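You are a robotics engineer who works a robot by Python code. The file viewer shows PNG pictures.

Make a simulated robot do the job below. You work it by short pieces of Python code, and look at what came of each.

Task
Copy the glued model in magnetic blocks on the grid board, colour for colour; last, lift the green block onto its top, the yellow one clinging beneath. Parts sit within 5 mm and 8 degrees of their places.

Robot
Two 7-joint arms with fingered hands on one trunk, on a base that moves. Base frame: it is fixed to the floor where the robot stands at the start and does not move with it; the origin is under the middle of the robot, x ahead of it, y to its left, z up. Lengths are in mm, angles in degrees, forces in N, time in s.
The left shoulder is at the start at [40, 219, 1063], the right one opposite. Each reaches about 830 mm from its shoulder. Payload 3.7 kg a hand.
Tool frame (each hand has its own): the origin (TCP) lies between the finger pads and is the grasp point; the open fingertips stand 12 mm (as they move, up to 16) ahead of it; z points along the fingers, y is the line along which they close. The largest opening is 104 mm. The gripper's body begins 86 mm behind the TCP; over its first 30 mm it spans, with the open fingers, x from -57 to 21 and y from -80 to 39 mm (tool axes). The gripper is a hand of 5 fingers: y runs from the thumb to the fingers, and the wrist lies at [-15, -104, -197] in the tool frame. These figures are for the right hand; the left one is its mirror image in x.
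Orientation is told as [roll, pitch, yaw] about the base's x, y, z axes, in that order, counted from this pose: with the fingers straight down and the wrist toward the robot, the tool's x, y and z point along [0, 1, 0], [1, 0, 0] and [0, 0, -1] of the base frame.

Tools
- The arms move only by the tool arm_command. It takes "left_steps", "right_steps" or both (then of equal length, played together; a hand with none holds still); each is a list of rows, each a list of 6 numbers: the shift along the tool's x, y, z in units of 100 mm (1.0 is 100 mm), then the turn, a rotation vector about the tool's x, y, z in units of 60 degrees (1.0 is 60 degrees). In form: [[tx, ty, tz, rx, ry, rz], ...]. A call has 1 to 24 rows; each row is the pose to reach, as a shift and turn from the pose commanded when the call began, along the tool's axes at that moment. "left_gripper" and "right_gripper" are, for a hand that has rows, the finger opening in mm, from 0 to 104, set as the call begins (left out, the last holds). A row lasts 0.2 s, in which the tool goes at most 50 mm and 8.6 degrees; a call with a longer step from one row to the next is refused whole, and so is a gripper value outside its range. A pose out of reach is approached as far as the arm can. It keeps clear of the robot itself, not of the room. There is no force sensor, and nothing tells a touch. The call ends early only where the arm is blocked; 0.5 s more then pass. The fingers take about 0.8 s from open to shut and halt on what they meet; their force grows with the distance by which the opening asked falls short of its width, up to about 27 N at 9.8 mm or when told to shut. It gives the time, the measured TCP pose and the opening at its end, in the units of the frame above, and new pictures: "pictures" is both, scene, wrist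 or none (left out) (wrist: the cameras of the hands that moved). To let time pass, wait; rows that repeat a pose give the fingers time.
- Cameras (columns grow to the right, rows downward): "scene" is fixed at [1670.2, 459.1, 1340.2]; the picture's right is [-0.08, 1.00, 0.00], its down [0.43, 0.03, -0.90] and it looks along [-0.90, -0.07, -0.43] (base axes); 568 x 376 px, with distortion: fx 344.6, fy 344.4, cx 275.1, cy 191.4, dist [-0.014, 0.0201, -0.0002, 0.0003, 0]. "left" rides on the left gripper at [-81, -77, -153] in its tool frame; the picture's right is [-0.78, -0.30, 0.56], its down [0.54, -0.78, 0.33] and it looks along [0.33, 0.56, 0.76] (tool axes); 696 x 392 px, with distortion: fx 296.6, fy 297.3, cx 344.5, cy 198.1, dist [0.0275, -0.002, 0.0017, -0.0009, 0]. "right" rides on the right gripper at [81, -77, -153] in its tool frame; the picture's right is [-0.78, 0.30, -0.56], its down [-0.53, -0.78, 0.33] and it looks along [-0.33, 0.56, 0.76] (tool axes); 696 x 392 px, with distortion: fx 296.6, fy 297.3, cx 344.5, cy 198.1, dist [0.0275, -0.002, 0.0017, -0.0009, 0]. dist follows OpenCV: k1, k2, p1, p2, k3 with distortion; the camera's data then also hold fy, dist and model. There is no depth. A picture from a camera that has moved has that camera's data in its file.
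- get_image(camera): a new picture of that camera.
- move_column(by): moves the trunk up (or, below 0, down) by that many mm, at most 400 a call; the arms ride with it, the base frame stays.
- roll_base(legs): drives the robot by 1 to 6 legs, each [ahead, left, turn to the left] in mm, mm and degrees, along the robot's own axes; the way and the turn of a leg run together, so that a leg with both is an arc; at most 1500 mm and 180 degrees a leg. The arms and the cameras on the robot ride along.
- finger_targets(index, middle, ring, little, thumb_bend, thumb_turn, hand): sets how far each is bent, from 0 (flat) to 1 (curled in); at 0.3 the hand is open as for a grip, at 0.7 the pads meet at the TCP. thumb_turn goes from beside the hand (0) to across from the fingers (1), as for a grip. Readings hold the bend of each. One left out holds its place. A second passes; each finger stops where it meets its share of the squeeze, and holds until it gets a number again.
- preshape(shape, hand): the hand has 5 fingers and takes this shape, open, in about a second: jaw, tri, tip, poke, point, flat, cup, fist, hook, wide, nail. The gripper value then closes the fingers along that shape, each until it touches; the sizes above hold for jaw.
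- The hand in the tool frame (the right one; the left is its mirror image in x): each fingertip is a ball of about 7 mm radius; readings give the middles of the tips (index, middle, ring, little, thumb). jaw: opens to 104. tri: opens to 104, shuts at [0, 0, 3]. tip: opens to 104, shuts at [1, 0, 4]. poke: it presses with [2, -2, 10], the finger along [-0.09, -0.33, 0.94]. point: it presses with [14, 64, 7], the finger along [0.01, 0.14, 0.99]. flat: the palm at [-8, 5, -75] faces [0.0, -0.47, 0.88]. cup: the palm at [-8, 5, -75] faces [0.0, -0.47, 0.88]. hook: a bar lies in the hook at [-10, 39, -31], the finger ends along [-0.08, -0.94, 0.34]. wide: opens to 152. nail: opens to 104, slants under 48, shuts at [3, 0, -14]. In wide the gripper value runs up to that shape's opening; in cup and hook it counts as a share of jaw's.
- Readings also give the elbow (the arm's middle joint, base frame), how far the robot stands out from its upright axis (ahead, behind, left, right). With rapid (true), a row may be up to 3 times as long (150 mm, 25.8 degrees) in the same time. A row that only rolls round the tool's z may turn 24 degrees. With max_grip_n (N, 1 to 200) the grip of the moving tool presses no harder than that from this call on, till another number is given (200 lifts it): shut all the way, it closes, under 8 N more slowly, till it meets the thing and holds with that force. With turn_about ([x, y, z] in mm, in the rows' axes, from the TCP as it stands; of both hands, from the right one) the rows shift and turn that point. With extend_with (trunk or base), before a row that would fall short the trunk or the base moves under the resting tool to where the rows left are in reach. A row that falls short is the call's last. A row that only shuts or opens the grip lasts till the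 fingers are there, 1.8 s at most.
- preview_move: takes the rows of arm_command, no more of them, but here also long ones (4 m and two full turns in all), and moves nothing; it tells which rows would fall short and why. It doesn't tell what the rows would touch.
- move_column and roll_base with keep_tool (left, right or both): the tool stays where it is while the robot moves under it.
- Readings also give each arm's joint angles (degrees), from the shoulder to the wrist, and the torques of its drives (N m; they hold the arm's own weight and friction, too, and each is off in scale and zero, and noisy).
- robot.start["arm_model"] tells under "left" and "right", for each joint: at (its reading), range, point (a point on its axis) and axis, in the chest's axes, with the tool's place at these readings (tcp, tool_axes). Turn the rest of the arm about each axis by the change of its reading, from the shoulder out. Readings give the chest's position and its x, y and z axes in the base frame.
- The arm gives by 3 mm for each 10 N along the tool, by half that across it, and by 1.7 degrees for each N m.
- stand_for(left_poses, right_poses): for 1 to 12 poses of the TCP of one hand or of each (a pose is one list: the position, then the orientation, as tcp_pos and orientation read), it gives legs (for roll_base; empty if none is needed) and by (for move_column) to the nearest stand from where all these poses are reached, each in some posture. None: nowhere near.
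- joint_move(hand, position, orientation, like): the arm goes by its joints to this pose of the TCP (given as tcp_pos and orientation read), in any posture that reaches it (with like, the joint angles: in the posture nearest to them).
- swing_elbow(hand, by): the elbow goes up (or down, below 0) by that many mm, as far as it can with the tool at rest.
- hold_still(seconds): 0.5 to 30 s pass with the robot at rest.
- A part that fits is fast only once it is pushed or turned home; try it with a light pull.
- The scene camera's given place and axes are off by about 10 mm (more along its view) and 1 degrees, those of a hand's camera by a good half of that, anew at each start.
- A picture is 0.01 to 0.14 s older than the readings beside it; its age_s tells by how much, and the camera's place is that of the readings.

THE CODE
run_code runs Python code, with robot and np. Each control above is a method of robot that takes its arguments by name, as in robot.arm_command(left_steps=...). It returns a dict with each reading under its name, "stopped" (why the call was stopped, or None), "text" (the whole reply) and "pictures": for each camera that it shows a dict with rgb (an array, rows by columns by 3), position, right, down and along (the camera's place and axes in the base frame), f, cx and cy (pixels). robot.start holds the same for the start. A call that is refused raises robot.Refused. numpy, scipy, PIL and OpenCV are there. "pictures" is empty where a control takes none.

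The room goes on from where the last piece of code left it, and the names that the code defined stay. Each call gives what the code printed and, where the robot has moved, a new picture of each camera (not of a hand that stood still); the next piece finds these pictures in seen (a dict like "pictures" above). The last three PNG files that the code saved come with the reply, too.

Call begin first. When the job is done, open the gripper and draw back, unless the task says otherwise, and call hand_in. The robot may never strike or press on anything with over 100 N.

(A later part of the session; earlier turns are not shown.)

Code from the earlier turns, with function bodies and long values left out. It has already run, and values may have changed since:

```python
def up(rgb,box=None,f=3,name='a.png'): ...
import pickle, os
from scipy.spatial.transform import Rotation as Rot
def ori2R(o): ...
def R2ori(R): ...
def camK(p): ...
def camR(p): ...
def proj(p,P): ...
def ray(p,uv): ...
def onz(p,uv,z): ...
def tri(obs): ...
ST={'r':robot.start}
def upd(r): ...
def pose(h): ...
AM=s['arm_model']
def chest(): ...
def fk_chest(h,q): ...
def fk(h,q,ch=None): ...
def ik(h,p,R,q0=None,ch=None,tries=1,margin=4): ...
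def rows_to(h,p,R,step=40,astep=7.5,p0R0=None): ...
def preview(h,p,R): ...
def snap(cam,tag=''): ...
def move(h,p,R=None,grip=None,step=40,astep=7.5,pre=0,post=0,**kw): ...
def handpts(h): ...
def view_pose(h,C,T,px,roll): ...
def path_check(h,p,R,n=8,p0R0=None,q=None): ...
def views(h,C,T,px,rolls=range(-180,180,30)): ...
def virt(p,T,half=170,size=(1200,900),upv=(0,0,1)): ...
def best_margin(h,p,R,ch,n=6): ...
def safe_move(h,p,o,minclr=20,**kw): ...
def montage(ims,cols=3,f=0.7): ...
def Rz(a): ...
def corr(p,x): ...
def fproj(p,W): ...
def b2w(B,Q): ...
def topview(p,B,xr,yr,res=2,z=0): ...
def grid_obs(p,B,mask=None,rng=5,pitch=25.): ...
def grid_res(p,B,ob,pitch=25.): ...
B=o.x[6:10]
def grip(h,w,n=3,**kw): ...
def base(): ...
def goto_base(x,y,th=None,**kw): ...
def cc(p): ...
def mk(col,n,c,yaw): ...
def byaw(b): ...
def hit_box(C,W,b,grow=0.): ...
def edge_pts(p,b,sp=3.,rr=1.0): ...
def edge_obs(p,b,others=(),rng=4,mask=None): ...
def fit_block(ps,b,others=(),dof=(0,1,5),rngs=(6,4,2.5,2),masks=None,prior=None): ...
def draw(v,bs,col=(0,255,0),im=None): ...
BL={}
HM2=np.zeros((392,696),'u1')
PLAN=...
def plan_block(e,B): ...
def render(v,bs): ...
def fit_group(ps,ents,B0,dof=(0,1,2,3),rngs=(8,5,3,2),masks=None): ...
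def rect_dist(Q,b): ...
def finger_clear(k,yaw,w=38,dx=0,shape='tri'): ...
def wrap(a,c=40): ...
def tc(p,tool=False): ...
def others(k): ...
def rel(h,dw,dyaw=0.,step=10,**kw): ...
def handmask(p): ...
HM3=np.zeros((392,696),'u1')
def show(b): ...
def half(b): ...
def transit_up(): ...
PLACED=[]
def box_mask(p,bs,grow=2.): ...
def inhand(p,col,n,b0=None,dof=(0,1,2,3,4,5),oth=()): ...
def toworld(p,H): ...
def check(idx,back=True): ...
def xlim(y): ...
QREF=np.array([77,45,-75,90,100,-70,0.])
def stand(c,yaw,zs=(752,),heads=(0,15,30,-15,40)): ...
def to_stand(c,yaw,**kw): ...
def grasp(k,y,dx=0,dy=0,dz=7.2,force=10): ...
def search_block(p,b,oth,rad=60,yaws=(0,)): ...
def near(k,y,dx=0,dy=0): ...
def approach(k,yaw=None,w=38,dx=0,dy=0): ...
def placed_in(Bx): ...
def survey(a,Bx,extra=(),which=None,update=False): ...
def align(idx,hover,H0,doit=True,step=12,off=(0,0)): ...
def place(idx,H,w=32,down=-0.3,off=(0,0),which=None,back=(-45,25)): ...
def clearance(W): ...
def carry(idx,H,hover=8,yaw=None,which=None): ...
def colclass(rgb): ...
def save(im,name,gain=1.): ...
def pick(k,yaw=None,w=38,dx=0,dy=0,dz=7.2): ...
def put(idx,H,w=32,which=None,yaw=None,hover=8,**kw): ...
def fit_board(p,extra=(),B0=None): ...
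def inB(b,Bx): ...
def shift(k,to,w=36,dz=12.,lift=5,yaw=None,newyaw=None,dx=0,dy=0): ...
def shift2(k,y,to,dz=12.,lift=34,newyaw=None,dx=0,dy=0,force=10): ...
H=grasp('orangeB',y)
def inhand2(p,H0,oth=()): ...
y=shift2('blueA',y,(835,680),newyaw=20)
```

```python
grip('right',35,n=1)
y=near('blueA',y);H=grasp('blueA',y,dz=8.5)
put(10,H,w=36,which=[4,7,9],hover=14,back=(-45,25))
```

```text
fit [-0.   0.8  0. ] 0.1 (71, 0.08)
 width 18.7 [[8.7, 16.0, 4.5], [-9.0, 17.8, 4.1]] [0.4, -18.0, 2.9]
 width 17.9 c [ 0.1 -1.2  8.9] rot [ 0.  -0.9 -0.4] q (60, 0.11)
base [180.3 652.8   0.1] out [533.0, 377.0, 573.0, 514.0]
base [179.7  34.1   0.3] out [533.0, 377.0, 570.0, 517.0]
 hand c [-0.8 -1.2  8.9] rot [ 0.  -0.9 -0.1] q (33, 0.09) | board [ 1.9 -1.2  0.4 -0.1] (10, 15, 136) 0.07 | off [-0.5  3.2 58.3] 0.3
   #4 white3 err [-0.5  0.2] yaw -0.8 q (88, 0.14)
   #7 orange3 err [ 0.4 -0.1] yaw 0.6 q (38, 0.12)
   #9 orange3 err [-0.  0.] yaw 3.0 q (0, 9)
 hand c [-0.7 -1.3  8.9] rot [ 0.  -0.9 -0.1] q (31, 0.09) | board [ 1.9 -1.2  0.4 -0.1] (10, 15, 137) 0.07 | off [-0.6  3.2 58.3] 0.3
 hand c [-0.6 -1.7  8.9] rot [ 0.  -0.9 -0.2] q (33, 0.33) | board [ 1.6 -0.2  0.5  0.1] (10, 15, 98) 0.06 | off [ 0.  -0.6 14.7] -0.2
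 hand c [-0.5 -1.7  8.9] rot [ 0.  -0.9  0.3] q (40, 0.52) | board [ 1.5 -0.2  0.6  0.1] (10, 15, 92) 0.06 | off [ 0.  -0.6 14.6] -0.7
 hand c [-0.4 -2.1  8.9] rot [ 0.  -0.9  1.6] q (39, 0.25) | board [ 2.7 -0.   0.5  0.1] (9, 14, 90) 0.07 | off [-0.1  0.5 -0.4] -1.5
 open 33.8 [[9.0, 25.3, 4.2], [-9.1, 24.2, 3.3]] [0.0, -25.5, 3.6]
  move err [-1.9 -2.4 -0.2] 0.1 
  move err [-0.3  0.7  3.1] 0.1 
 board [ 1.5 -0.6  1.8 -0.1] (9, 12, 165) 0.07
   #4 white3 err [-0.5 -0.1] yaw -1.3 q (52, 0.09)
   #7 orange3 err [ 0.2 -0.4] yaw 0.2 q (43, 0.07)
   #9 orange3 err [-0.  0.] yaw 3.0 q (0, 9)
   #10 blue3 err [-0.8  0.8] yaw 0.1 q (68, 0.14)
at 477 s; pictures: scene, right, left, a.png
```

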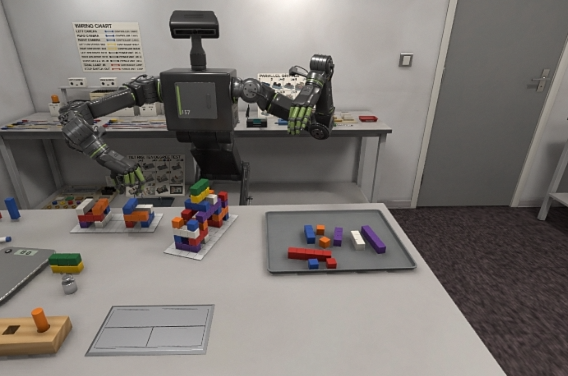

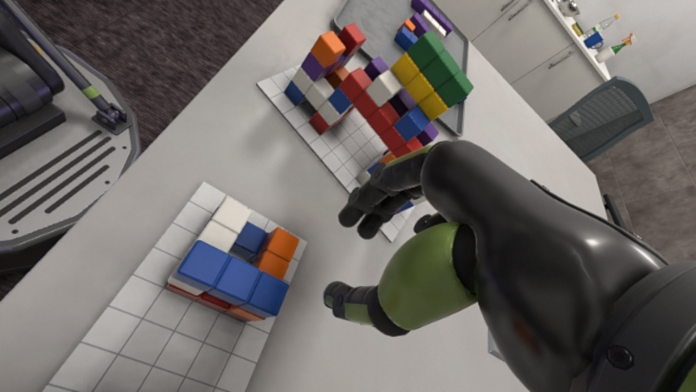

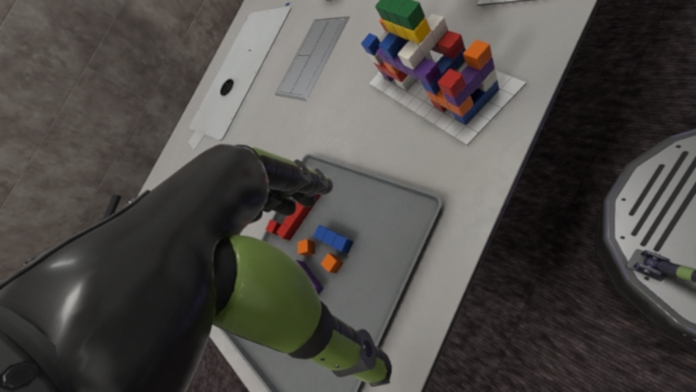

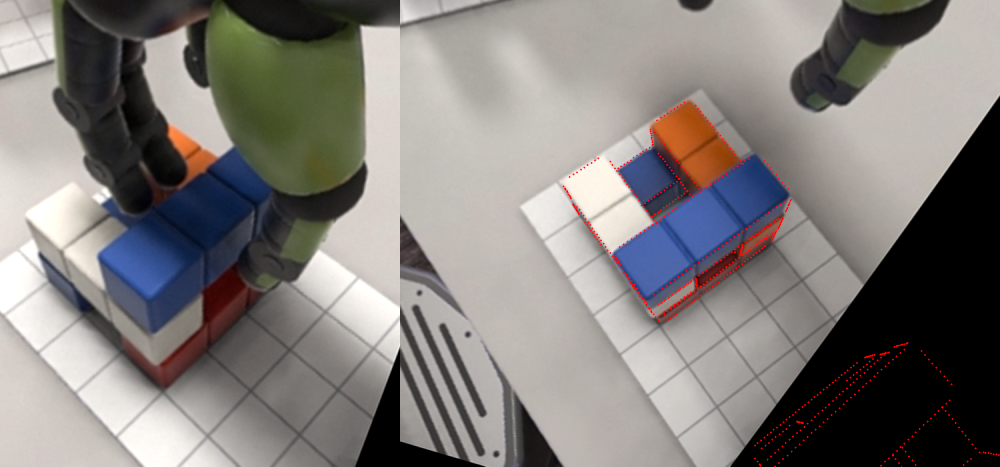

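```python
print([ (dx,finger_clear('purpleA',82,33,dx)) for dx in(-12,-8,-4,0)])
y=approach('purpleA',w=33,dx=-6)
y=shift2('purpleA',y,(610,600),dx=-6,dy=-1.,newyaw=60)
y=near('purpleA',y);H=grasp('purpleA',y)
```

```text
[(-12, [(1, 'whiteB'), (6, 'orangec1')]), (-8, [(0, 'whiteB'), (10, 'orangec1')]), (-4, [(-1, 'whiteB'), (12, 'orangec2')]), (0, [(-2, 'whiteB'), (10, 'orangec2')])]
purpleA yaw 82 [(-1, 'whiteB'), (12, 'orangec1')]
 stand 25 [192.7 746.6] 0 [ 66.1  40.6 -71.9  77.1 101.8 -64.7 -55.5]
base [192.6 743.5   0.4] out [518.0, 375.0, 572.0, 526.0]
 fit [ 2.6 -1.2  0. ] -0.2 (72, 0.11)
 fit [-1.6 -0.2  0. ] 0.0 (56, 0.13)
 width 20.3 [731.2 584.  758.2]
 held c [ 6.6 -1.3 12.7] rot [ 1.6 -0.  -0.4] q (60, 0.05)
 now [-2.  -0.7  0. ] 0.4 (70, 0.1)
 fit [ 1. -0.  0.] -0.1 (69, 0.13)
 width 21.4 [[9.0, 15.8, 4.1], [-7.9, 16.3, 3.4]] [0.2, -19.3, 3.2]
 width 20.9 c [-0.2 -2.2  7.1] rot [ 1.2 -0.7 -0. ] q (59, 0.1)
at 501 s; pictures: scene, right, left, a.png, b.png
```

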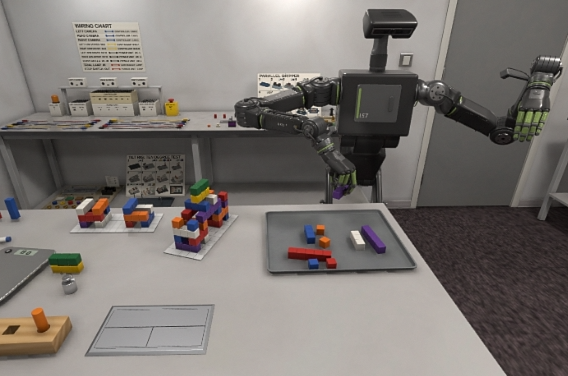

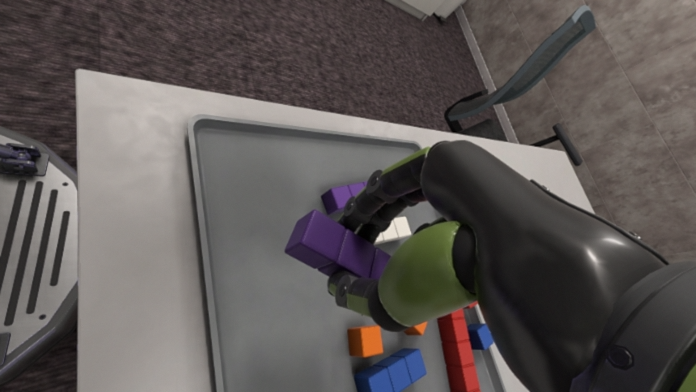

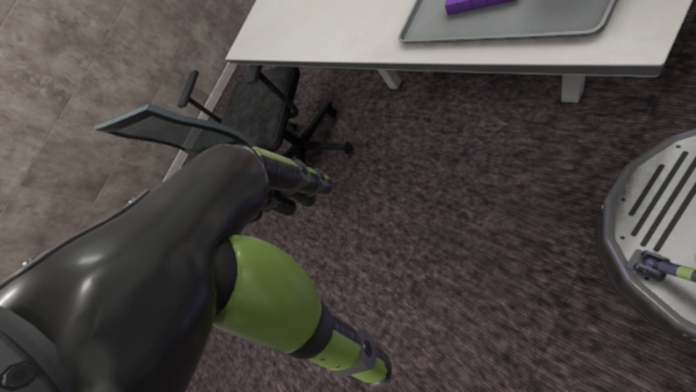

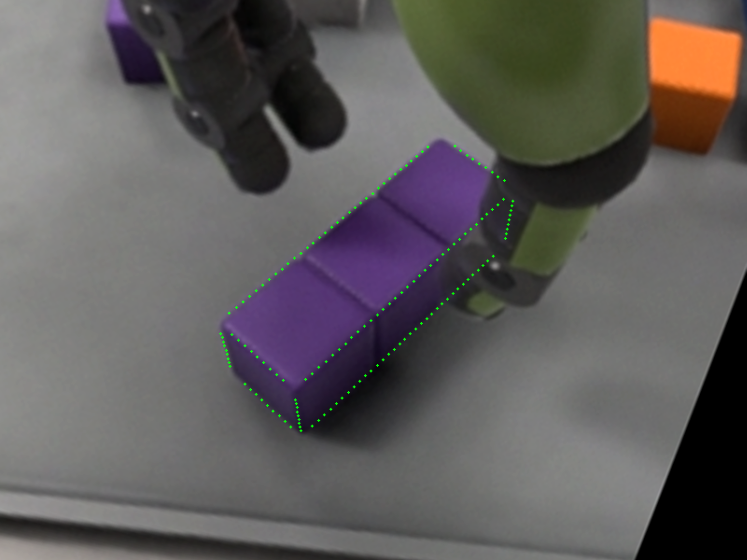

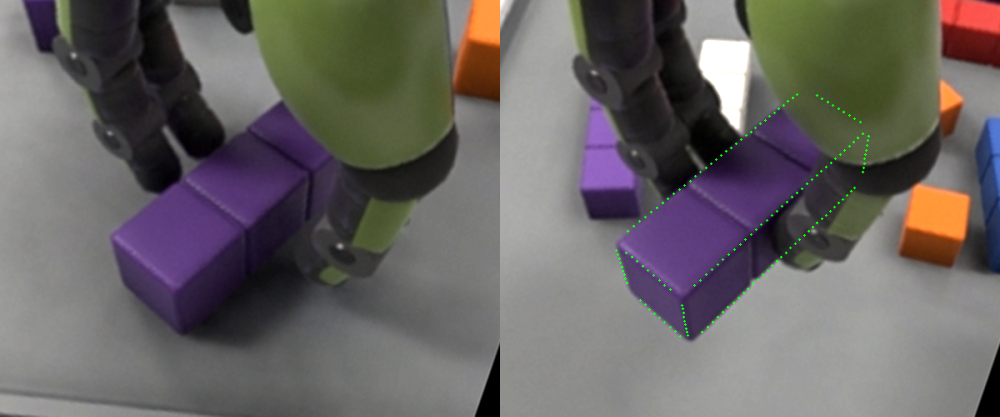

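```python
put(11,H,w=32,which=[4,7,10],hover=14,back=(-45,10))
for k in('orangec1','orangec2','redc','bluec'):
    y0=wrap(byaw(BL[k])+90,45)
    print(k,BL[k]['c'],[(round(yy),finger_clear(k,yy,36)) for yy in(y0,wrap(y0+90,45))])
```

```text
base [167.5  88.8  -0.2] out [530.0, 373.0, 572.0, 513.0]
 hand c [-0.1 -2.1  7.1] rot [ 1.2 -0.7 -0.6] q (43, 0.08) | board [ 1.8 -1.5  1.1  0.3] (3, 6, 155) 0.08 | off [-1.2  0.2 58.7] 0.6
   #4 white3 err [-0.4 -0.1] yaw -1.7 q (75, 0.12)
   #7 orange3 err [ 0.5 -1. ] yaw -0.1 q (37, 0.11)
   #10 blue3 err [-1.3  0.2] yaw 0.5 q (49, 0.2)
 hand c [-0.2 -2.1  7.1] rot [ 1.2 -0.7 -0.8] q (42, 0.12) | board [ 1.9 -1.4  1.   0.4] (3, 6, 157) 0.08 | off [-1.1  0.2 58.9] 0.6
 hand c [-0.3 -2.2  7.1] rot [ 1.2 -0.7 -0.6] q (41, 0.13) | board [ 1.9 -0.4  0.3  0.4] (3, 5, 118) 0.09 | off [ 1.2 -0.1 15.7] -0.2
 hand c [-0.4 -2.3  7.1] rot [ 1.2 -0.7 -0.4] q (35, 0.16) | board [ 2.1 -0.2 -0.2  0.4] (3, 5, 127) 0.08 | off [ 1.1 -0.4 16.2] -0.4
 hand c [-0.3 -2.1  7.1] rot [ 1.2 -0.7 -0.3] q (26, 0.13) | board [ 1.1  0.2 -0.4  0.2] (2, 5, 98) 0.08 | off [-0.5  0.  -0.7] -0.3
 open 31.0 [[9.5, 23.1, 3.6], [-8.3, 22.2, 3.2]] [0.3, -24.3, 2.9]
 board [ 2.5 -0.1 -0.6  0.7] (4, 6, 156) 0.08
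   #4 white3 err [-0.  -0.4] yaw -2.6 q (37, 0.07)
   #7 orange3 err [ 1.3 -1.7] yaw -0.9 q (27, 0.17)
   #10 blue3 err [-0.1  0.1] yaw -0.1 q (63, 0.11)
   #11 purple3 err [-1.  -0.4] yaw 0.1 q (71, 0.11)
orangec1 [760.2 542.8 745.3] [(134, [(24, 'orangec2'), (17, 'blueB')]), (44, [(16, 'red5'), (-3, 'blueB')])]
orangec2 [689.6 532.5 745.3] [(87, [(36, 'orangec1'), (-11, 'blueB')]), (-3, [(2, 'blueB'), (22, 'blueB')])]
redc [867.3 555.8 745.3] [(99, [(14, 'red5'), (-1, 'bluec')]), (9, [(21, 'bluec'), (-12, 'red5')])]
bluec [874.5 506.4 745.3] [(101, [(-6, 'redc'), (31, 'red5')]), (11, [(21, 'redc'), (-5, 'red5')])]
at 517 s; pictures: scene, right, left, a.png
```

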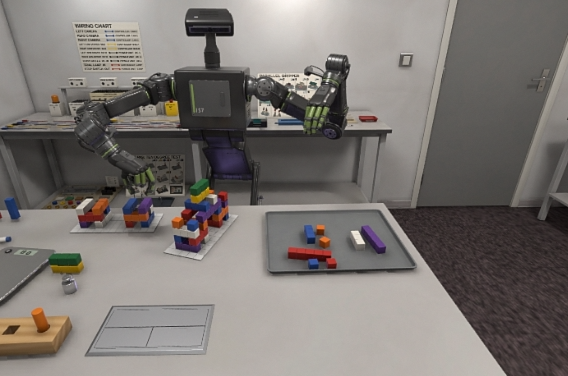

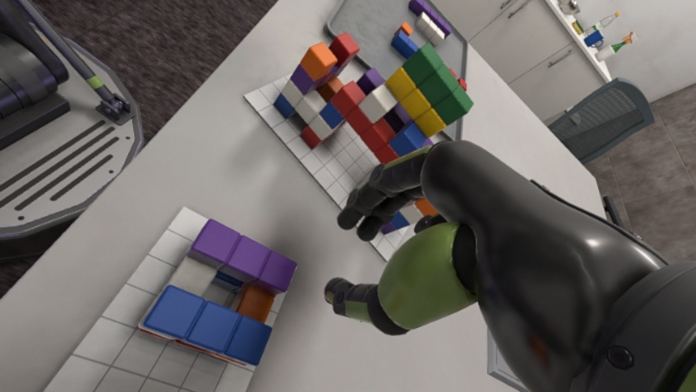

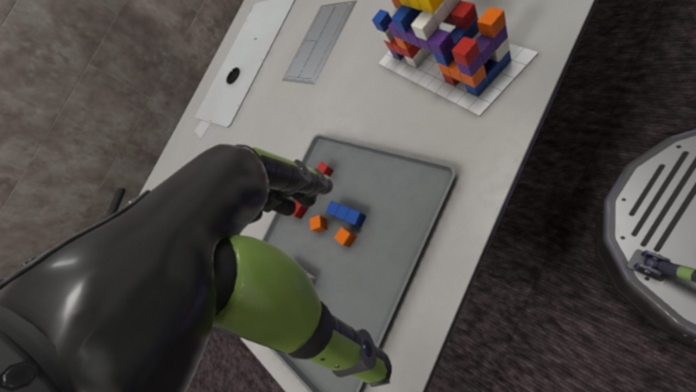

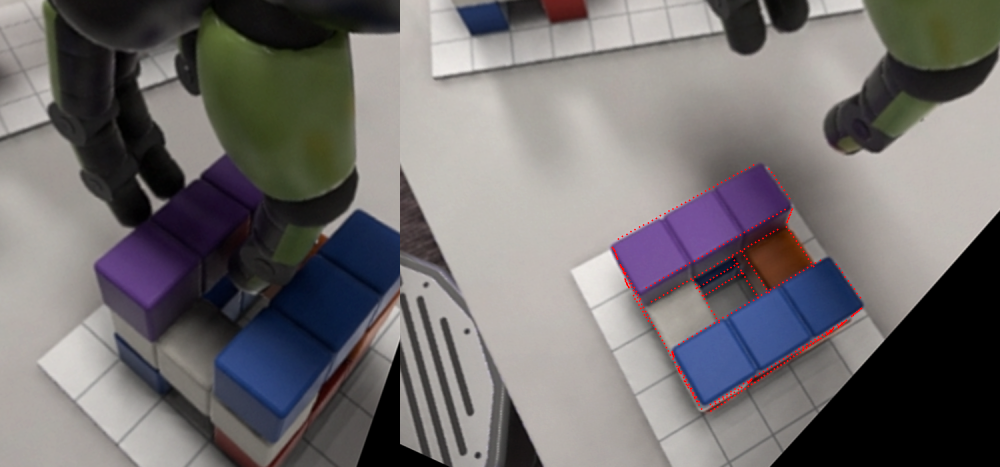

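```python
PLAN[12:16]=[('orange',1,-25,-100,3,0),('orange',1,-25,100,3,0),('red',1,25,100,3,0),('blue',1,25,-100,3,0)]
transit_up(); upd(robot.preshape(shape='tip',hand='right')); grip('right',38,n=1)
def setyaw(k,yaw):
    b=BL[k]; d=(yaw-90-byaw(b)); n=round(d/90); b['R']=Rz(90*n)@b['R']
setyaw('orangec2',-3)
y=approach('orangec2',yaw=-3,w=38); H=grasp('orangec2',y,force=8); os.remove('a.png')
```

```text
orangec2 yaw -3 [(1, 'blueB'), (22, 'blueB')]
 stand 25 [159.6 692.5] 0 [ 65.8  42.  -80.  105.5  36.5 -74.2  70.7]
base [162.1 698.4  -0.3] out [497.0, 369.0, 568.0, 509.0]
 fit [-0.   0.7  0. ] 0.7 (41, 0.14)
 fit [1.1 0.9 0. ] 0.2 (39, 0.12)
 width 20.0 [[1.0, 17.1, 3.8], [-9.2, -3.3, -53.0]] [-1.1, -18.3, 3.3]
 width 19.7 c [ 0.4 -0.8  8. ] rot [-0.1  3.6 -0.4] q (37, 0.09)
at 535 s; pictures: scene, right, left, b.png
```

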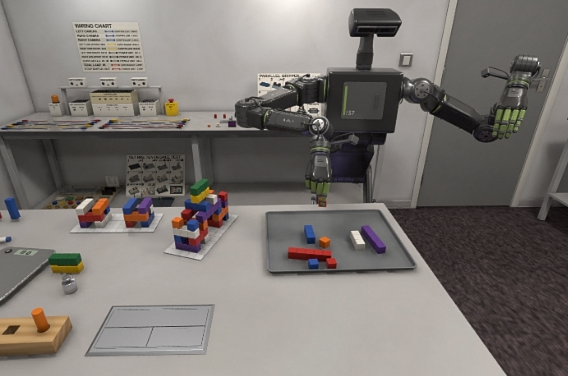

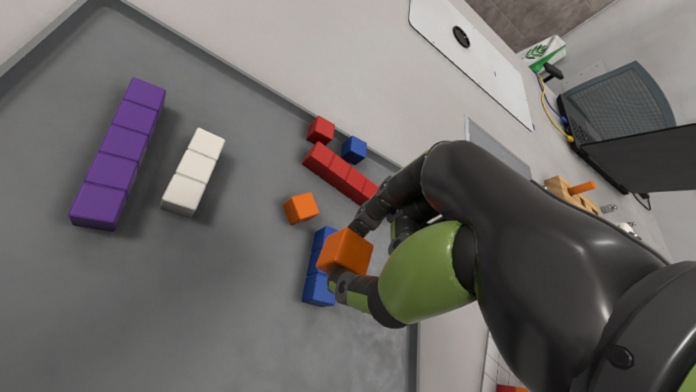

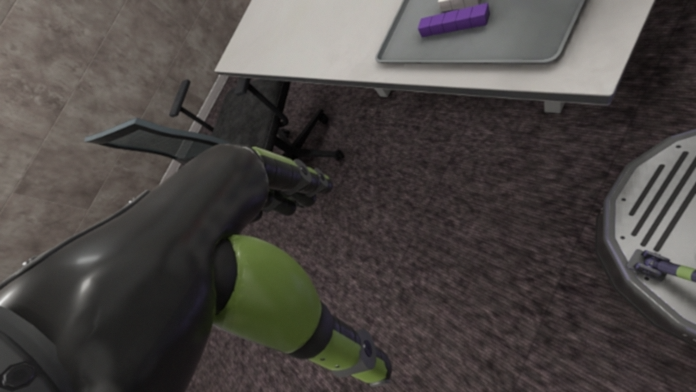

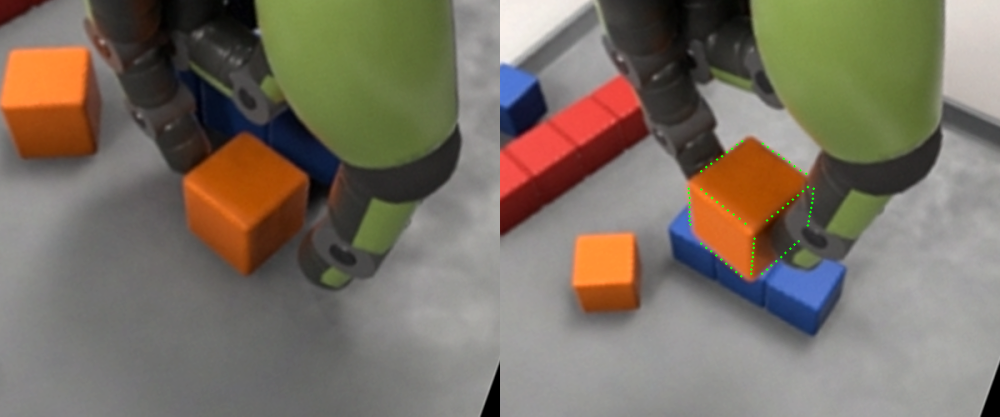

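```python
put(12,H,w=36,which=[8,9],hover=14,back=(-35,20),down=-0.6)
```

```text
base [ 180.3 -117.5    0.4] out [528.0, 371.0, 570.0, 514.0]
 hand c [ 0.2 -1.4  8. ] rot [-0.2  3.6  3.5] q (30, 0.21) | board [ 0.9  0.3 -0.   0.1] (8, 11, 357) 0.06 | off [-1.9  0.8 58.8] -3.8
   #8 white3 err [ 0.3 -0.3] yaw -1.1 q (66, 0.3)
   #9 orange3 err [0.7 0.3] yaw 2.6 q (48, 0.07)
 hand c [ 0.2 -1.6  8. ] rot [-0.1  3.6 -0.4] q (29, 0.06) | board [0.9 0.3 0.  0.1] (8, 11, 355) 0.06 | off [-1.8  0.6 58.7] 0.1
 hand c [ 0.4 -0.7  8. ] rot [-0.1  3.6 -0.3] q (28, 0.16) | board [ 0.1 -1.4  0.9  0.1] (7, 11, 294) 0.06 | off [ 0.3  1.3 14.1] -0.0
 hand c [ 0.5 -0.7  8. ] rot [-0.1  3.6 -0.3] q (28, 0.16) | board [ 0.1 -1.5  1.   0.1] (7, 11, 296) 0.06 | off [ 0.2  1.3 14. ] -0.0
 hand c [ 0.8 -0.9  8. ] rot [-0.1  3.6 -0.4] q (25, 0.12) | board [-0.  -0.9  0.9  0.1] (6, 11, 278) 0.06 | off [ 0.8  0.8 -1.1] 0.1
 open 35.0 [[-0.3, 25.7, 4.0], [-7.7, -3.9, -47.7]] [-0.2, -25.5, 2.9]
 board [ 1.4 -1.   1.4  0.2] (8, 15, 449) 0.07
   #8 white3 err [ 0.3 -0.8] yaw -0.3 q (72, 0.32)
   #9 orange3 err [0.6 0.5] yaw 3.4 q (86, 0.12)
   #12 orange1 err [0.9 0.2] yaw -2.8 q (37, 0.11)
at 553 s; pictures: scene, right, left, a.png
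```

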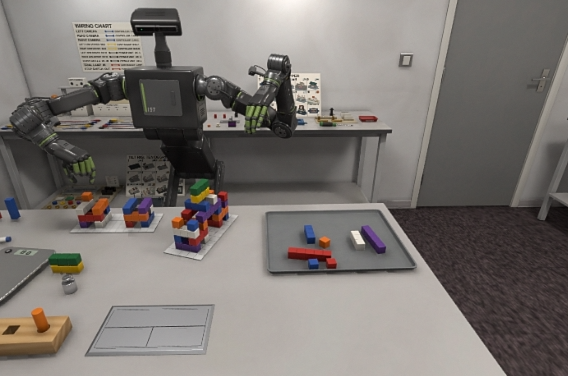

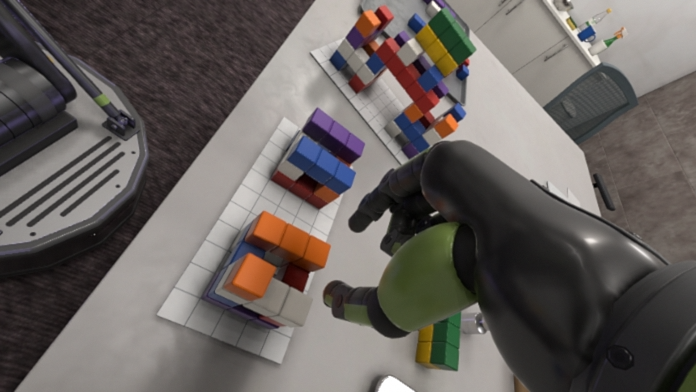

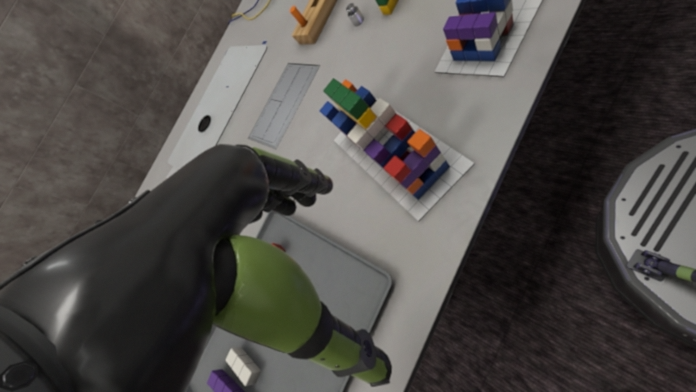

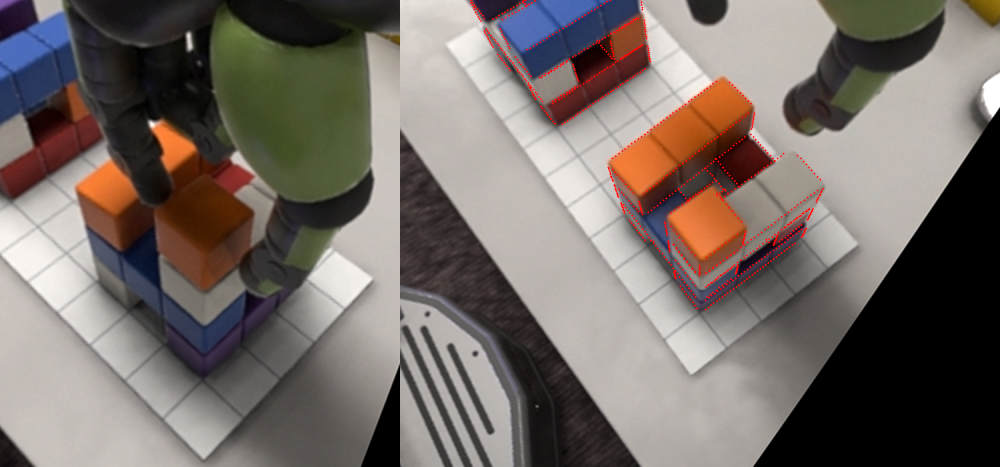

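```python
setyaw('orangec1',-46);print(finger_clear('orangec1',-46,38,0,'tip'))
y=approach('orangec1',yaw=-46,w=38); H=grasp('orangec1',y,force=8); os.remove('a.png')
assert np.degrees(np.linalg.norm(Rot.from_matrix(H['R']).as_rotvec()))<7
put(13,H,w=36,which=[10,11],hover=14,back=(-35,5),down=-0.5)
```

```text
[(17, 'blueB'), (37, 'blueB')]
orangec1 yaw -46 [(9, 'blueB'), (37, 'blueB')]
 stand 25 [160.2 762.8] 0 [ 78.4  30.7 -92.9  80.6  44.6 -85.9 101.6]
base [162.4 774.   -0.4] out [494.0, 370.0, 570.0, 434.0]
 fit [0.8 1.8 0. ] 0.3 (38, 0.15)
  move err [ 2.1 -1.4 -1.7] 0.6 
 fit [ 1.6 -1.2  0. ] 2.3 (35, 0.09)
 width 18.8 [[1.2, 14.7, 4.3], [-8.2, -3.2, -53.3]] [0.5, -19.9, 3.1]
 width 16.4 c [-0.4 -2.6 10.3] rot [0.2 2.9 0.2] q (37, 0.07)
Traceback (most recent call last):
  File "code62", line 3, in <module>
    y=approach('orangec1',yaw=-46,w=38); H=grasp('orangec1',y,force=8); os.remove('a.png')
                                           ~~~~~^^^^^^^^^^^^^^^^^^^^^^
  File "code31", line 47, in grasp
    assert 17<r['right_gripper_width']<27
           ^^^^^^^^^^^^^^^^^^^^^^^^^^^^^^
AssertionError
at 571 s; pictures: scene, right, left, a.png, b.png
```

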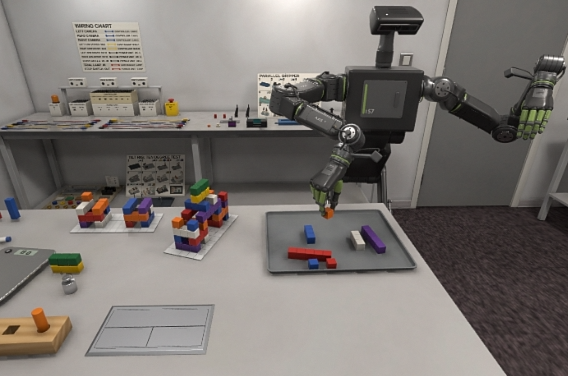

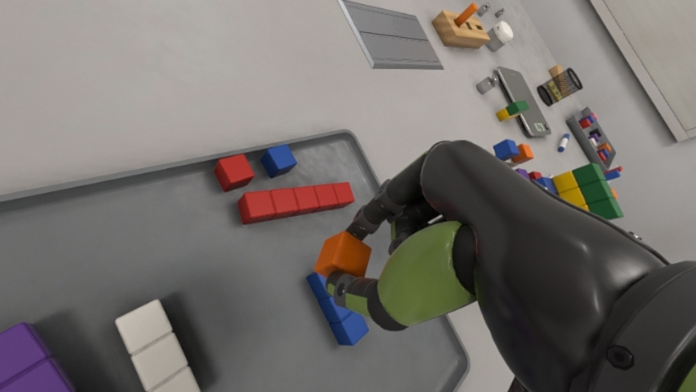

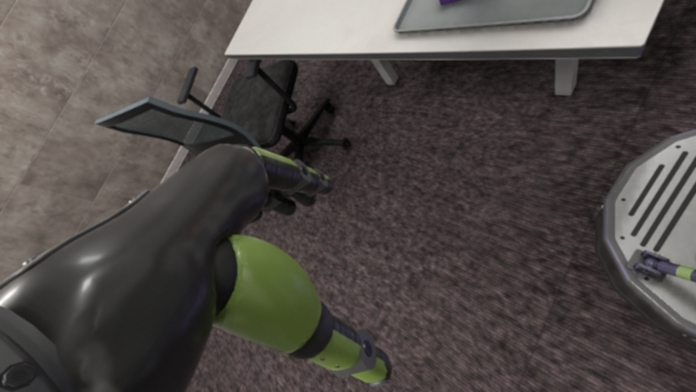

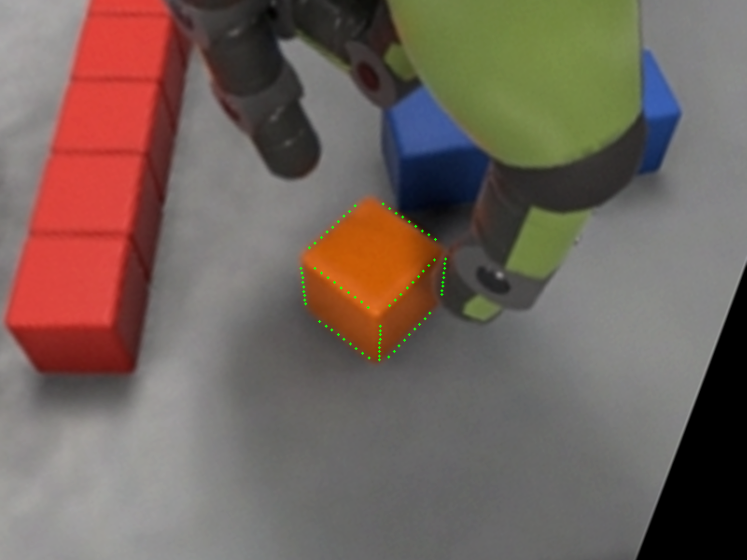

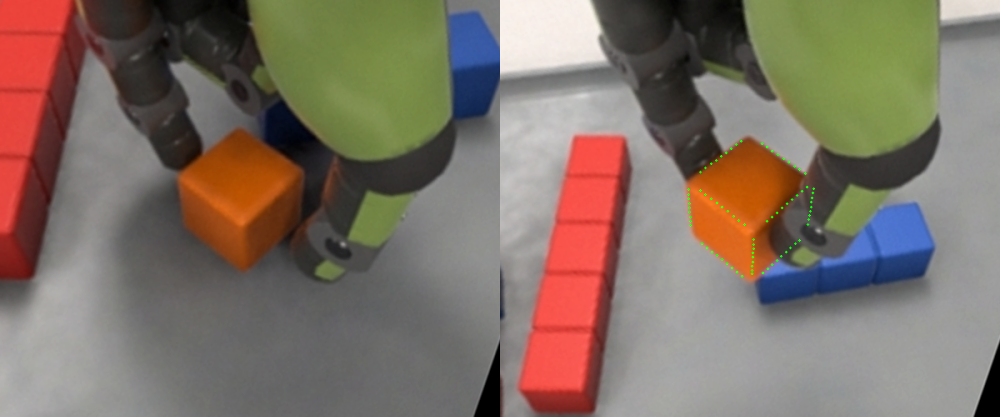

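```python
H0=dict(col='orange',n=1,c=np.array([0,-2,10.]),R=np.eye(3))
print(show(inhand(snap('right'),'orange',1,H0)))
r=upd(robot.hold_still(seconds=6));print(r['right_gripper_width'],r['right_fingertips'])
H=inhand(snap('right'),'orange',1,H0);print(show(H))
import inspect
WMIN=14
def carry(idx,H,hover=8,yaw=None,which=None):
    e=PLAN[idx];T=plan_block(e,B); yaw=B[3]+90-e[5] if yaw is None else yaw
    t=transit_up(); move('right',t,ori2R((0,0,yaw+base()[2])))
    if abs(base()[2])>3: goto_base(*base()[:2],0)
    bx=T['c'][0]-490
    if base()[0]<bx-40 : goto_base(base()[0],T['c'][1]+140+100,0)
    goto_base(bx,T['c'][1]+140,0)
    R=ori2R((0,0,yaw))
    assert safe_move('right',T['c']+[0,0,60]-R@H['c'],R)
    assert WMIN<ST['r']['right_gripper_width']<27
    a,H1,W,Bx=align(idx,hover,H,doit=False); out=survey(a,Bx,[W],which)
    v=virt(tc(a),T['c'],half=130,size=(800,600)); save(draw(v,placed_in(Bx),(255,0,0)),'b.png')
    assert abs(Bx-B)[:3].max()<4
    for i,(c,yw,q) in out.items():
        if q[0]>25: assert np.linalg.norm(c[:2]-PLAN[i][2:4])<3.5,'placed block off'
    align(idx,hover,H)
    a,H1,W,Bx=align(idx,hover,H,doit=False)
    v=virt(tc(a),W['c'],half=90,size=(700,500))
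    save(draw(v,[W],im=draw(v,placed_in(Bx)+[plan_block(e,Bx)],(255,0,0))),'b.png',1.1)
    c,yw=inB(W,Bx); return np.linalg.norm(c[:2]-e[2:4])<2.5 and abs(yw)<2 and H1['q'][0]>20
def grasp(k,y,dx=0,dy=0,dz=7.2,force=10):
    b=BL[k];R=ori2R((0,0,y))
    move('right',b['c']+[0,0,dz]+R@np.array([dx,dy,0]),R,step=10)
    a1=snap('right')
    r=grip('right',0,n=1,max_grip_n=force);print(' width',r['right_gripper_width'],r['right_fingertips'][:2],r['right_fingertips'][4])
    rel('right',(0,0,32),step=8); r=rel('right',(0,0,70),step=25)
    a=snap('right');H=inhand(a,b['col'],b['n'],dict(col=b['col'],n=b['n'],c=np.array([-dx,-1.5,dz+.3]),R=np.eye(3)));print(' width',r['right_gripper_width'],show(H))
    save(np.hstack([virt(tc(a1,True),H['c'],half=70,size=(500,400),upv=(0,0,-1))['rgb'],draw(virt(tc(a,True),H['c'],half=70,size=(500,400),upv=(0,0,-1)),[H])]),'b.png',1.3)
    assert WMIN<r['right_gripper_width']<27
    del BL[k]; return H
del BL['orangec1']
assert H['c'][2]<11.5
put(13,H,w=36,which=[10,11],hover=14,back=(-35,5),down=-0.5)
```

```text
c [-0.5 -2.5 10.4] rot [ 0.5  2.7 -0.2] q (37, 0.11)
16.7 [[1.0, 15.0, 4.3], [-7.9, -1.9, -58.8], [-24.8, -3.8, -65.4], [-37.0, -6.0, -69.9], [0.7, -19.9, 3.5]]
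c [-0.8 -2.6 10.4] rot [ 0.   2.5 -0.9] q (36, 0.07)
base [155.1  77.8   0. ] out [529.0, 371.0, 571.0, 514.0]
 hand c [-0.9 -3.  10.4] rot [ 0.   2.5 -0.7] q (31, 0.1) | board [ 0.6 -0.3  0.6  0.6] (3, 5, 181) 0.08 | off [-1.4 -0.6 59. ] 0.3
   #10 blue3 err [-0.8  0.1] yaw 0.1 q (59, 0.13)
   #11 purple3 err [-1.2 -0.4] yaw 0.6 q (51, 0.24)
 hand c [-0.8 -3.1 10.4] rot [ 0.   2.5 -0.9] q (30, 0.07) | board [ 0.7 -0.1  0.3  0.7] (3, 5, 175) 0.08 | off [-1.4 -0.8 59.3] 0.3
 hand c [-0.4 -2.8 10.4] rot [ 0.   2.5 -0.9] q (28, 0.14) | board [ 2.1 -0.1  0.1  0.5] (3, 4, 129) 0.1 | off [-0.8  0.1 15.2] 0.0
 hand c [-0.4 -2.7 10.4] rot [ 0.   2.5 -1. ] q (31, 0.22) | board [ 2.3  0.  -0.   0.5] (2, 4, 134) 0.07 | off [-1.   0.1 15.3] 0.1
 hand c [-0.1 -3.  10.4] rot [ 0.   2.5 -0.9] q (32, 0.2) | board [ 0.8 -0.2 -0.7  0.4] (2, 4, 135) 0.1 | off [ 0.8 -0.2 -0.8] 0.0
 open 35.0 [[0.9, 25.6, 3.5], [-8.1, -3.7, -48.4]] [-0.1, -25.7, 2.9]
 board [ 3.2 -0.  -0.6  0.5] (4, 6, 192) 0.07
   #10 blue3 err [0.2 0.3] yaw 0.0 q (61, 0.2)
   #11 purple3 err [-1.1 -0.4] yaw -0.1 q (50, 0.07)
   #13 orange1 err [-0.2 -0.5] yaw -1.0 q (52, 0.2)
at 595 s; pictures: scene, right, left, a.png
```

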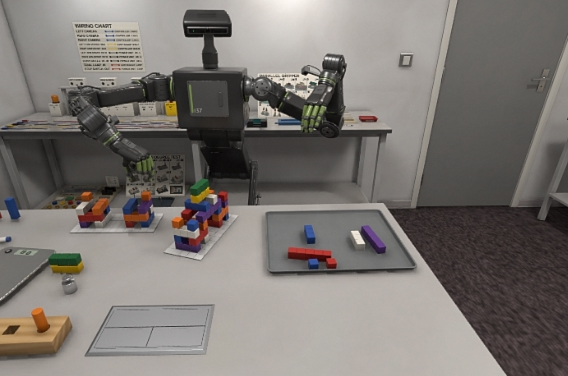

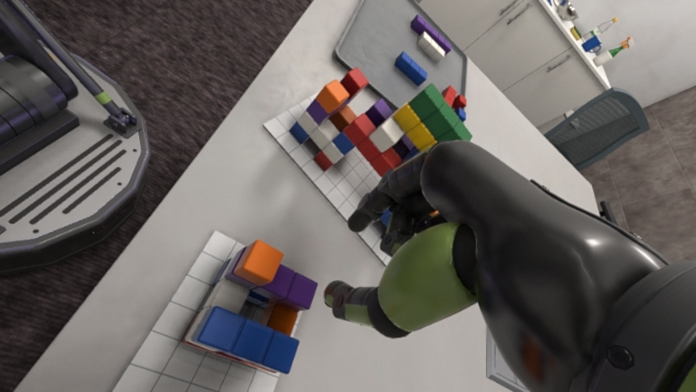

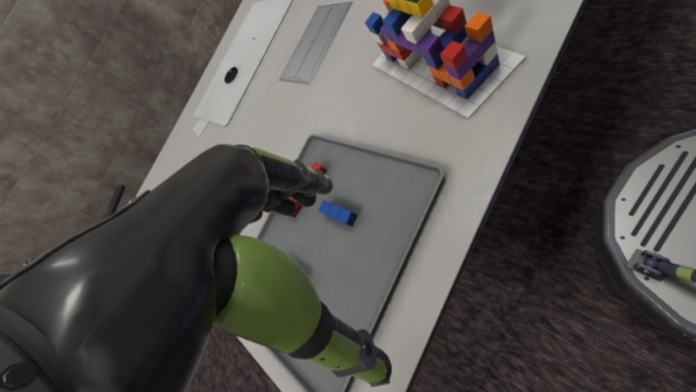

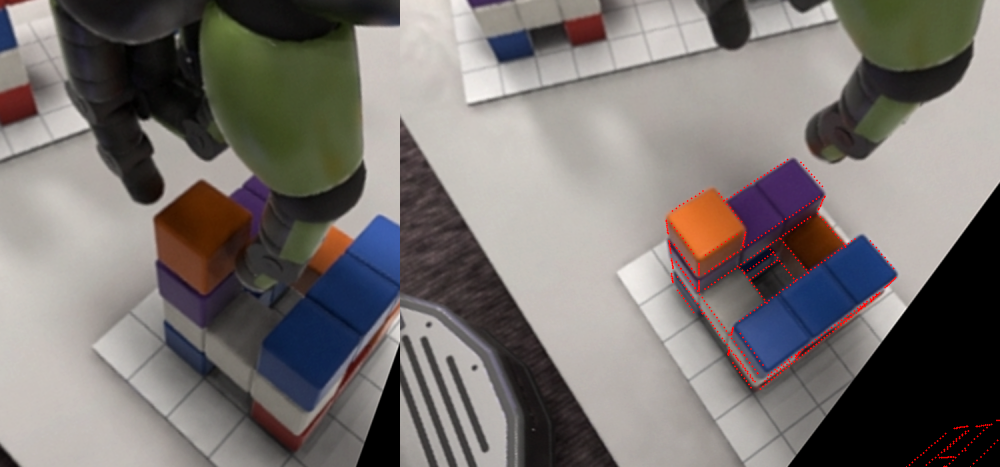

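```python
setyaw('redc',99)
y=approach('redc',yaw=99,w=35,dy=1.5); print(ST['r']['right_joint angles']); H=grasp('redc',y,force=8,dy=1.5,dz=8.); os.remove('a.png')
```

```text
redc yaw 99 [(14, 'red5'), (-1, 'bluec')]
Traceback (most recent call last):
  File "code64", line 3, in <module>
    y=approach('redc',yaw=99,w=35,dy=1.5); print(ST['r']['right_joint angles']); H=grasp('redc',y,force=8,dy=1.5,dz=8.); os.remove('a.png')
  File "code34", line 12, in approach
    to_stand(b['c'],y)
    ~~~~~~~~^^^^^^^^^^
  File "code31", line 17, in to_stand
    sc,bxy,th,q=stand(c,yaw,**kw); print(' stand',round(sc),bxy,th,q); assert sc>5
    ^^^^^^^^^^^
TypeError: cannot unpack non-iterable NoneType object
at 595 s; pictures: none, as the robot has not moved
```

```python
def stand(c,yaw,zs=(752,),heads=(0,15,30,-15,40,50)):
    rg=np.array(AM['right']['range']);best=None
    for th in heads:
        for xr,yr in[(480,-140),(530,-160),(570,-200),(600,-220),(600,-270),(575,-320),(540,-380),(630,-220),(660,-220)]:
            bxy=np.array(c[:2])-Rz(th)[:2,:2]@[xr,yr]
            if bxy[0]>xlim(bxy[1]): continue
            ch=(np.r_[bxy+Rz(th)[:2,:2]@[4,0],1062.],Rz(th));sc=99
            for z in zs:
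                e,q=ik('right',np.r_[c[:2],z],ori2R((0,0,yaw)),QREF,ch); sc=min(sc,np.minimum(q-rg[:,0],rg[:,1]-q).min()-10*e,q[3]-25)
            sc=min(sc,25)-abs(th)*.1
            if best is None or sc>best[0]: best=(sc,bxy,th,q)
    return best
print(stand(BL['redc']['c'],99),stand(BL['bluec']['c'],101))
```

```text
(22.0, array([212.7, 489.6]), 30, array([ 68.5,  39. , -67.8,  51.9, 105.3, -68.7, -66.3])) (22.0, array([219.9, 440.2]), 30, array([ 68.8,  38.1, -67.5,  50.1, 105.7, -70.3, -68.9]))
at 595 s; pictures: none, as the robot has not moved
```

```python
y=approach('redc',yaw=99,w=35,dy=1.5); print(ST['r']['right_joint angles']); H=grasp('redc',y,force=8,dy=1.5,dz=8.); os.remove('a.png')
```

```text
redc yaw 99 [(14, 'red5'), (-1, 'bluec')]
 stand 22 [212.7 489.6] 30 [ 68.9  39.  -68.6  51.8 106.  -68.5 -66.6]
base [154.9 486.4   0.9] out [513.0, 376.0, 571.0, 539.0]
base [204.7 503.5  29.6] out [513.0, 377.0, 573.0, 538.0]
 fit [ 1.8 -1.8  0. ] 0.1 (48, 0.1)
 fit [-0.1  0.1  0. ] -0.8 (38, 0.08)
[75.5, 39.5, -87.9, 47.3, 122.9, -62.9, -74.5]
 width 23.4 [[-0.4, 17.4, 2.5], [-8.7, -4.3, -51.8]] [1.1, -17.7, 2.7]
 width 22.0 c [-0.8  1.1 10.9] rot [ 2.4  5.2 -1.9] q (37, 0.19)
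at 610 s; pictures: scene, right, left, b.png
```

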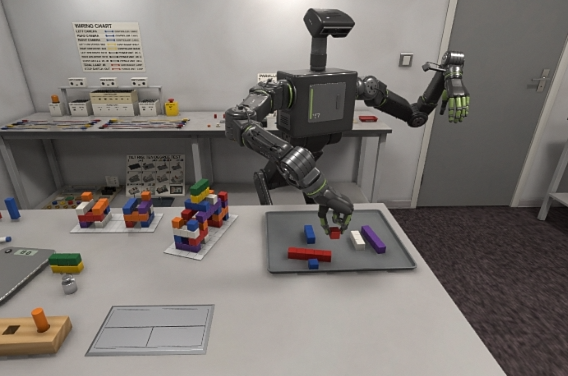

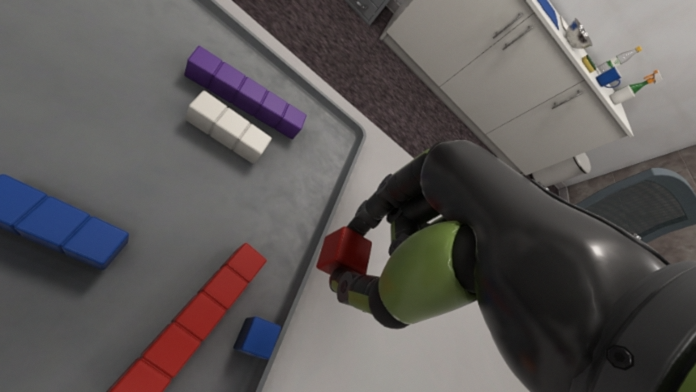

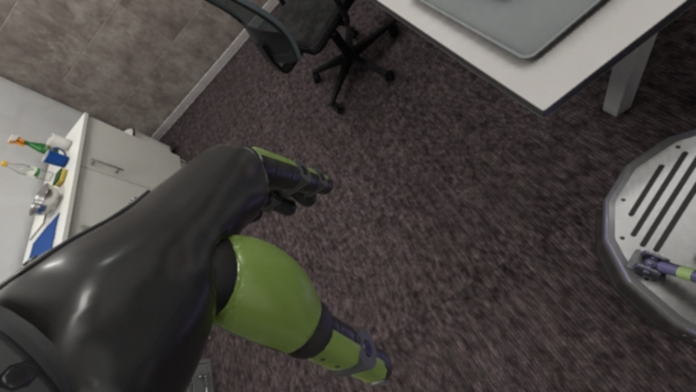

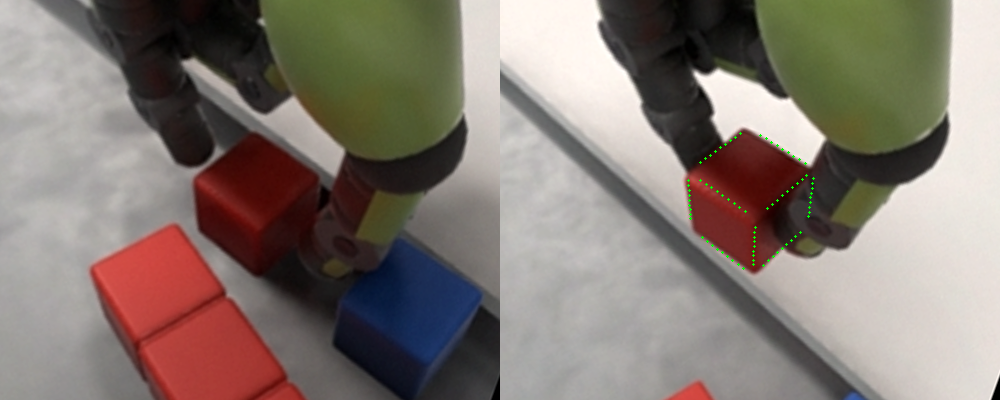

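```python
def refit_cube(col):
    r=ST['r'];ym=(r['right_fingertips'][0][1]+r['right_fingertips'][4][1])/2-.3
    H=fit_block([tc(snap('right'),True)],dict(col=col,n=1,c=np.array([0,ym,8.5]),R=np.eye(3)),dof=(0,1,2,3,4,5),masks=[HM3],prior=np.array([.1,2.,.3,.4,.2,.3]));print(ym,show(H));return H
H=refit_cube('red')
put(14,H,w=36,which=[10,11,13],hover=14,back=(-25,5),down=-0.6)
```

```text
0.6499999999999992 c [-0.7  0.6 10.5] rot [-0.3  5.1 -4.6] q (34, 0.07)
base [209.6 501.1   0.3] out [525.0, 377.0, 573.0, 515.0]
base [199.2  86.1   0.1] out [524.0, 377.0, 574.0, 513.0]
 hand c [-0.7  0.7 10.5] rot [-0.3  5.1 -4.5] q (28, 0.12) | board [ 1.7  0.2 -0.4  0.5] (4, 8, 198) 0.08 | off [ 0.3 -0.3 60.2] 4.0
   #10 blue3 err [-0.2  0.2] yaw 0.5 q (57, 0.23)
   #11 purple3 err [-1.3 -0.2] yaw -0.1 q (47, 0.11)
   #13 orange1 err [-0.5 -0.5] yaw -0.8 q (45, 0.16)
 hand c [-0.7  0.7 10.5] rot [-0.3  5.1 -4.4] q (28, 0.1) | board [ 1.6  0.2 -0.3  0.5] (4, 8, 192) 0.08 | off [ 0.4 -0.3 60. ] 4.0
 hand c [-0.9 -0.4 10.5] rot [-0.3  5.1 -4.6] q (30, 0.16) | board [ 2.   0.  -0.1  0.6] (4, 7, 173) 0.09 | off [-0.8 -1.6 15.7] 0.1
 hand c [-0.8 -0.4 10.5] rot [-0.3  5.1 -4.6] q (26, 0.18) | board [ 1.9 -0.1 -0.   0.6] (4, 7, 163) 0.08 | off [-0.8 -1.5 15.6] 0.1
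 hand c [-0.7 -0.3 10.5] rot [-0.3  5.1 -4.5] q (21, 0.06) | board [ 1.1  0.4 -0.   0.6] (3, 6, 160) 0.07 | off [-0.3  0.2 -1.2] -0.3
 open 35.6 [[0.5, 25.1, 4.2], [-9.7, -3.7, -47.7]] [0.1, -25.6, 3.4]
 board [ 1.9  0.7 -0.4  0.6] (4, 7, 195) 0.07
   #10 blue3 err [-0.3  0.1] yaw -0.1 q (69, 0.15)
   #11 purple3 err [-0.7 -0.3] yaw -0.2 q (21, 0.05)
   #13 orange1 err [-0.1 -0.4] yaw -0.9 q (43, 0.09)
   #14 red1 err [-1.3 -0.7] yaw -2.9 q (44, 0.14)
at 625 s; pictures: scene, right, left, a.png
```

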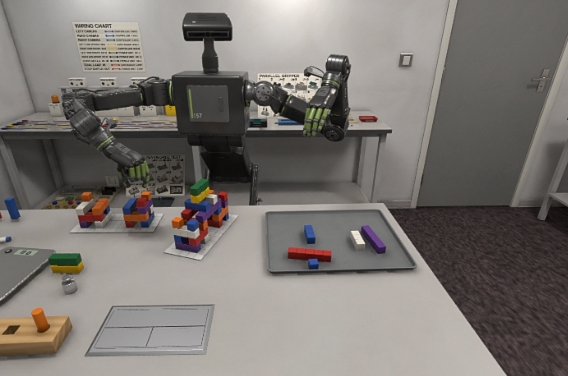

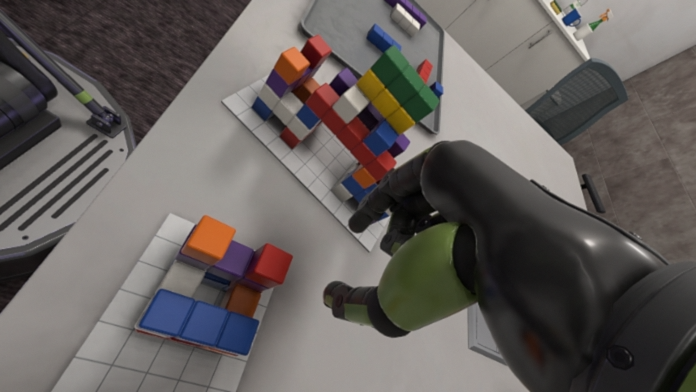

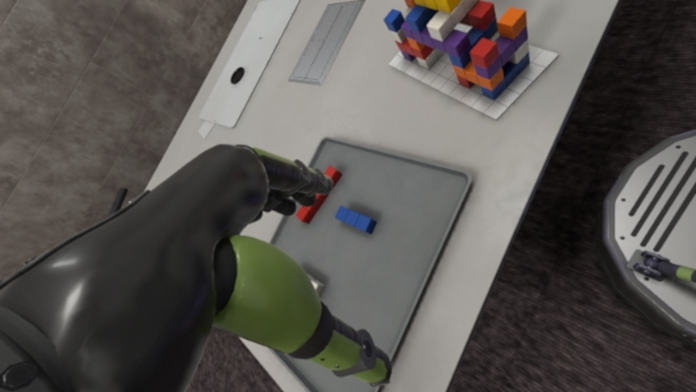

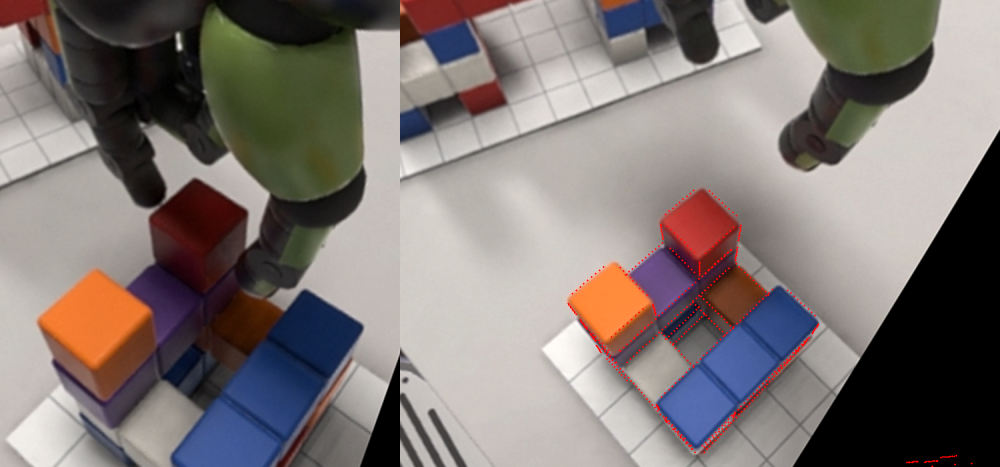

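```python
setyaw('bluec',101)
y=approach('bluec',yaw=101,w=38); H=grasp('bluec',y,force=8,dz=7.); os.remove('a.png')
Hs=[refit_cube('blue') for i in range(2)]
```

```text
bluec yaw 101 [(7, 'red5'), (31, 'red5')]
 stand 22 [219.9 440.2] 30 [ 68.8  38.1 -67.5  50.1 105.8 -70.3 -68.9]
  move err [ 2.9 -1.   0.1] 0.3 
base [195.3 434.7  -0.2] out [518.0, 382.0, 576.0, 536.0]
base [221.  453.6  30. ] out [518.0, 382.0, 578.0, 533.0]
 fit [ 1.8 -2.3  0. ] 0.8 (35, 0.08)
 fit [-0.   0.2  0. ] -0.4 (42, 0.06)
 width 21.5 [[0.4, 17.2, 4.7], [-7.5, -2.6, -51.3]] [0.3, -17.7, 3.2]
 width 21.5 c [-0.7 -0.5  7.2] rot [ 0.8  0.2 -0. ] q (27, 0.09)
-0.55 c [-1.1 -0.4  7.6] rot [1.8 3.9 1.3] q (28, 0.11)
-0.55 c [-0.8 -0.5  7.1] rot [ 0.7 -0.1  0.3] q (28, 0.09)
at 639 s; pictures: scene, right, left, b.png
```

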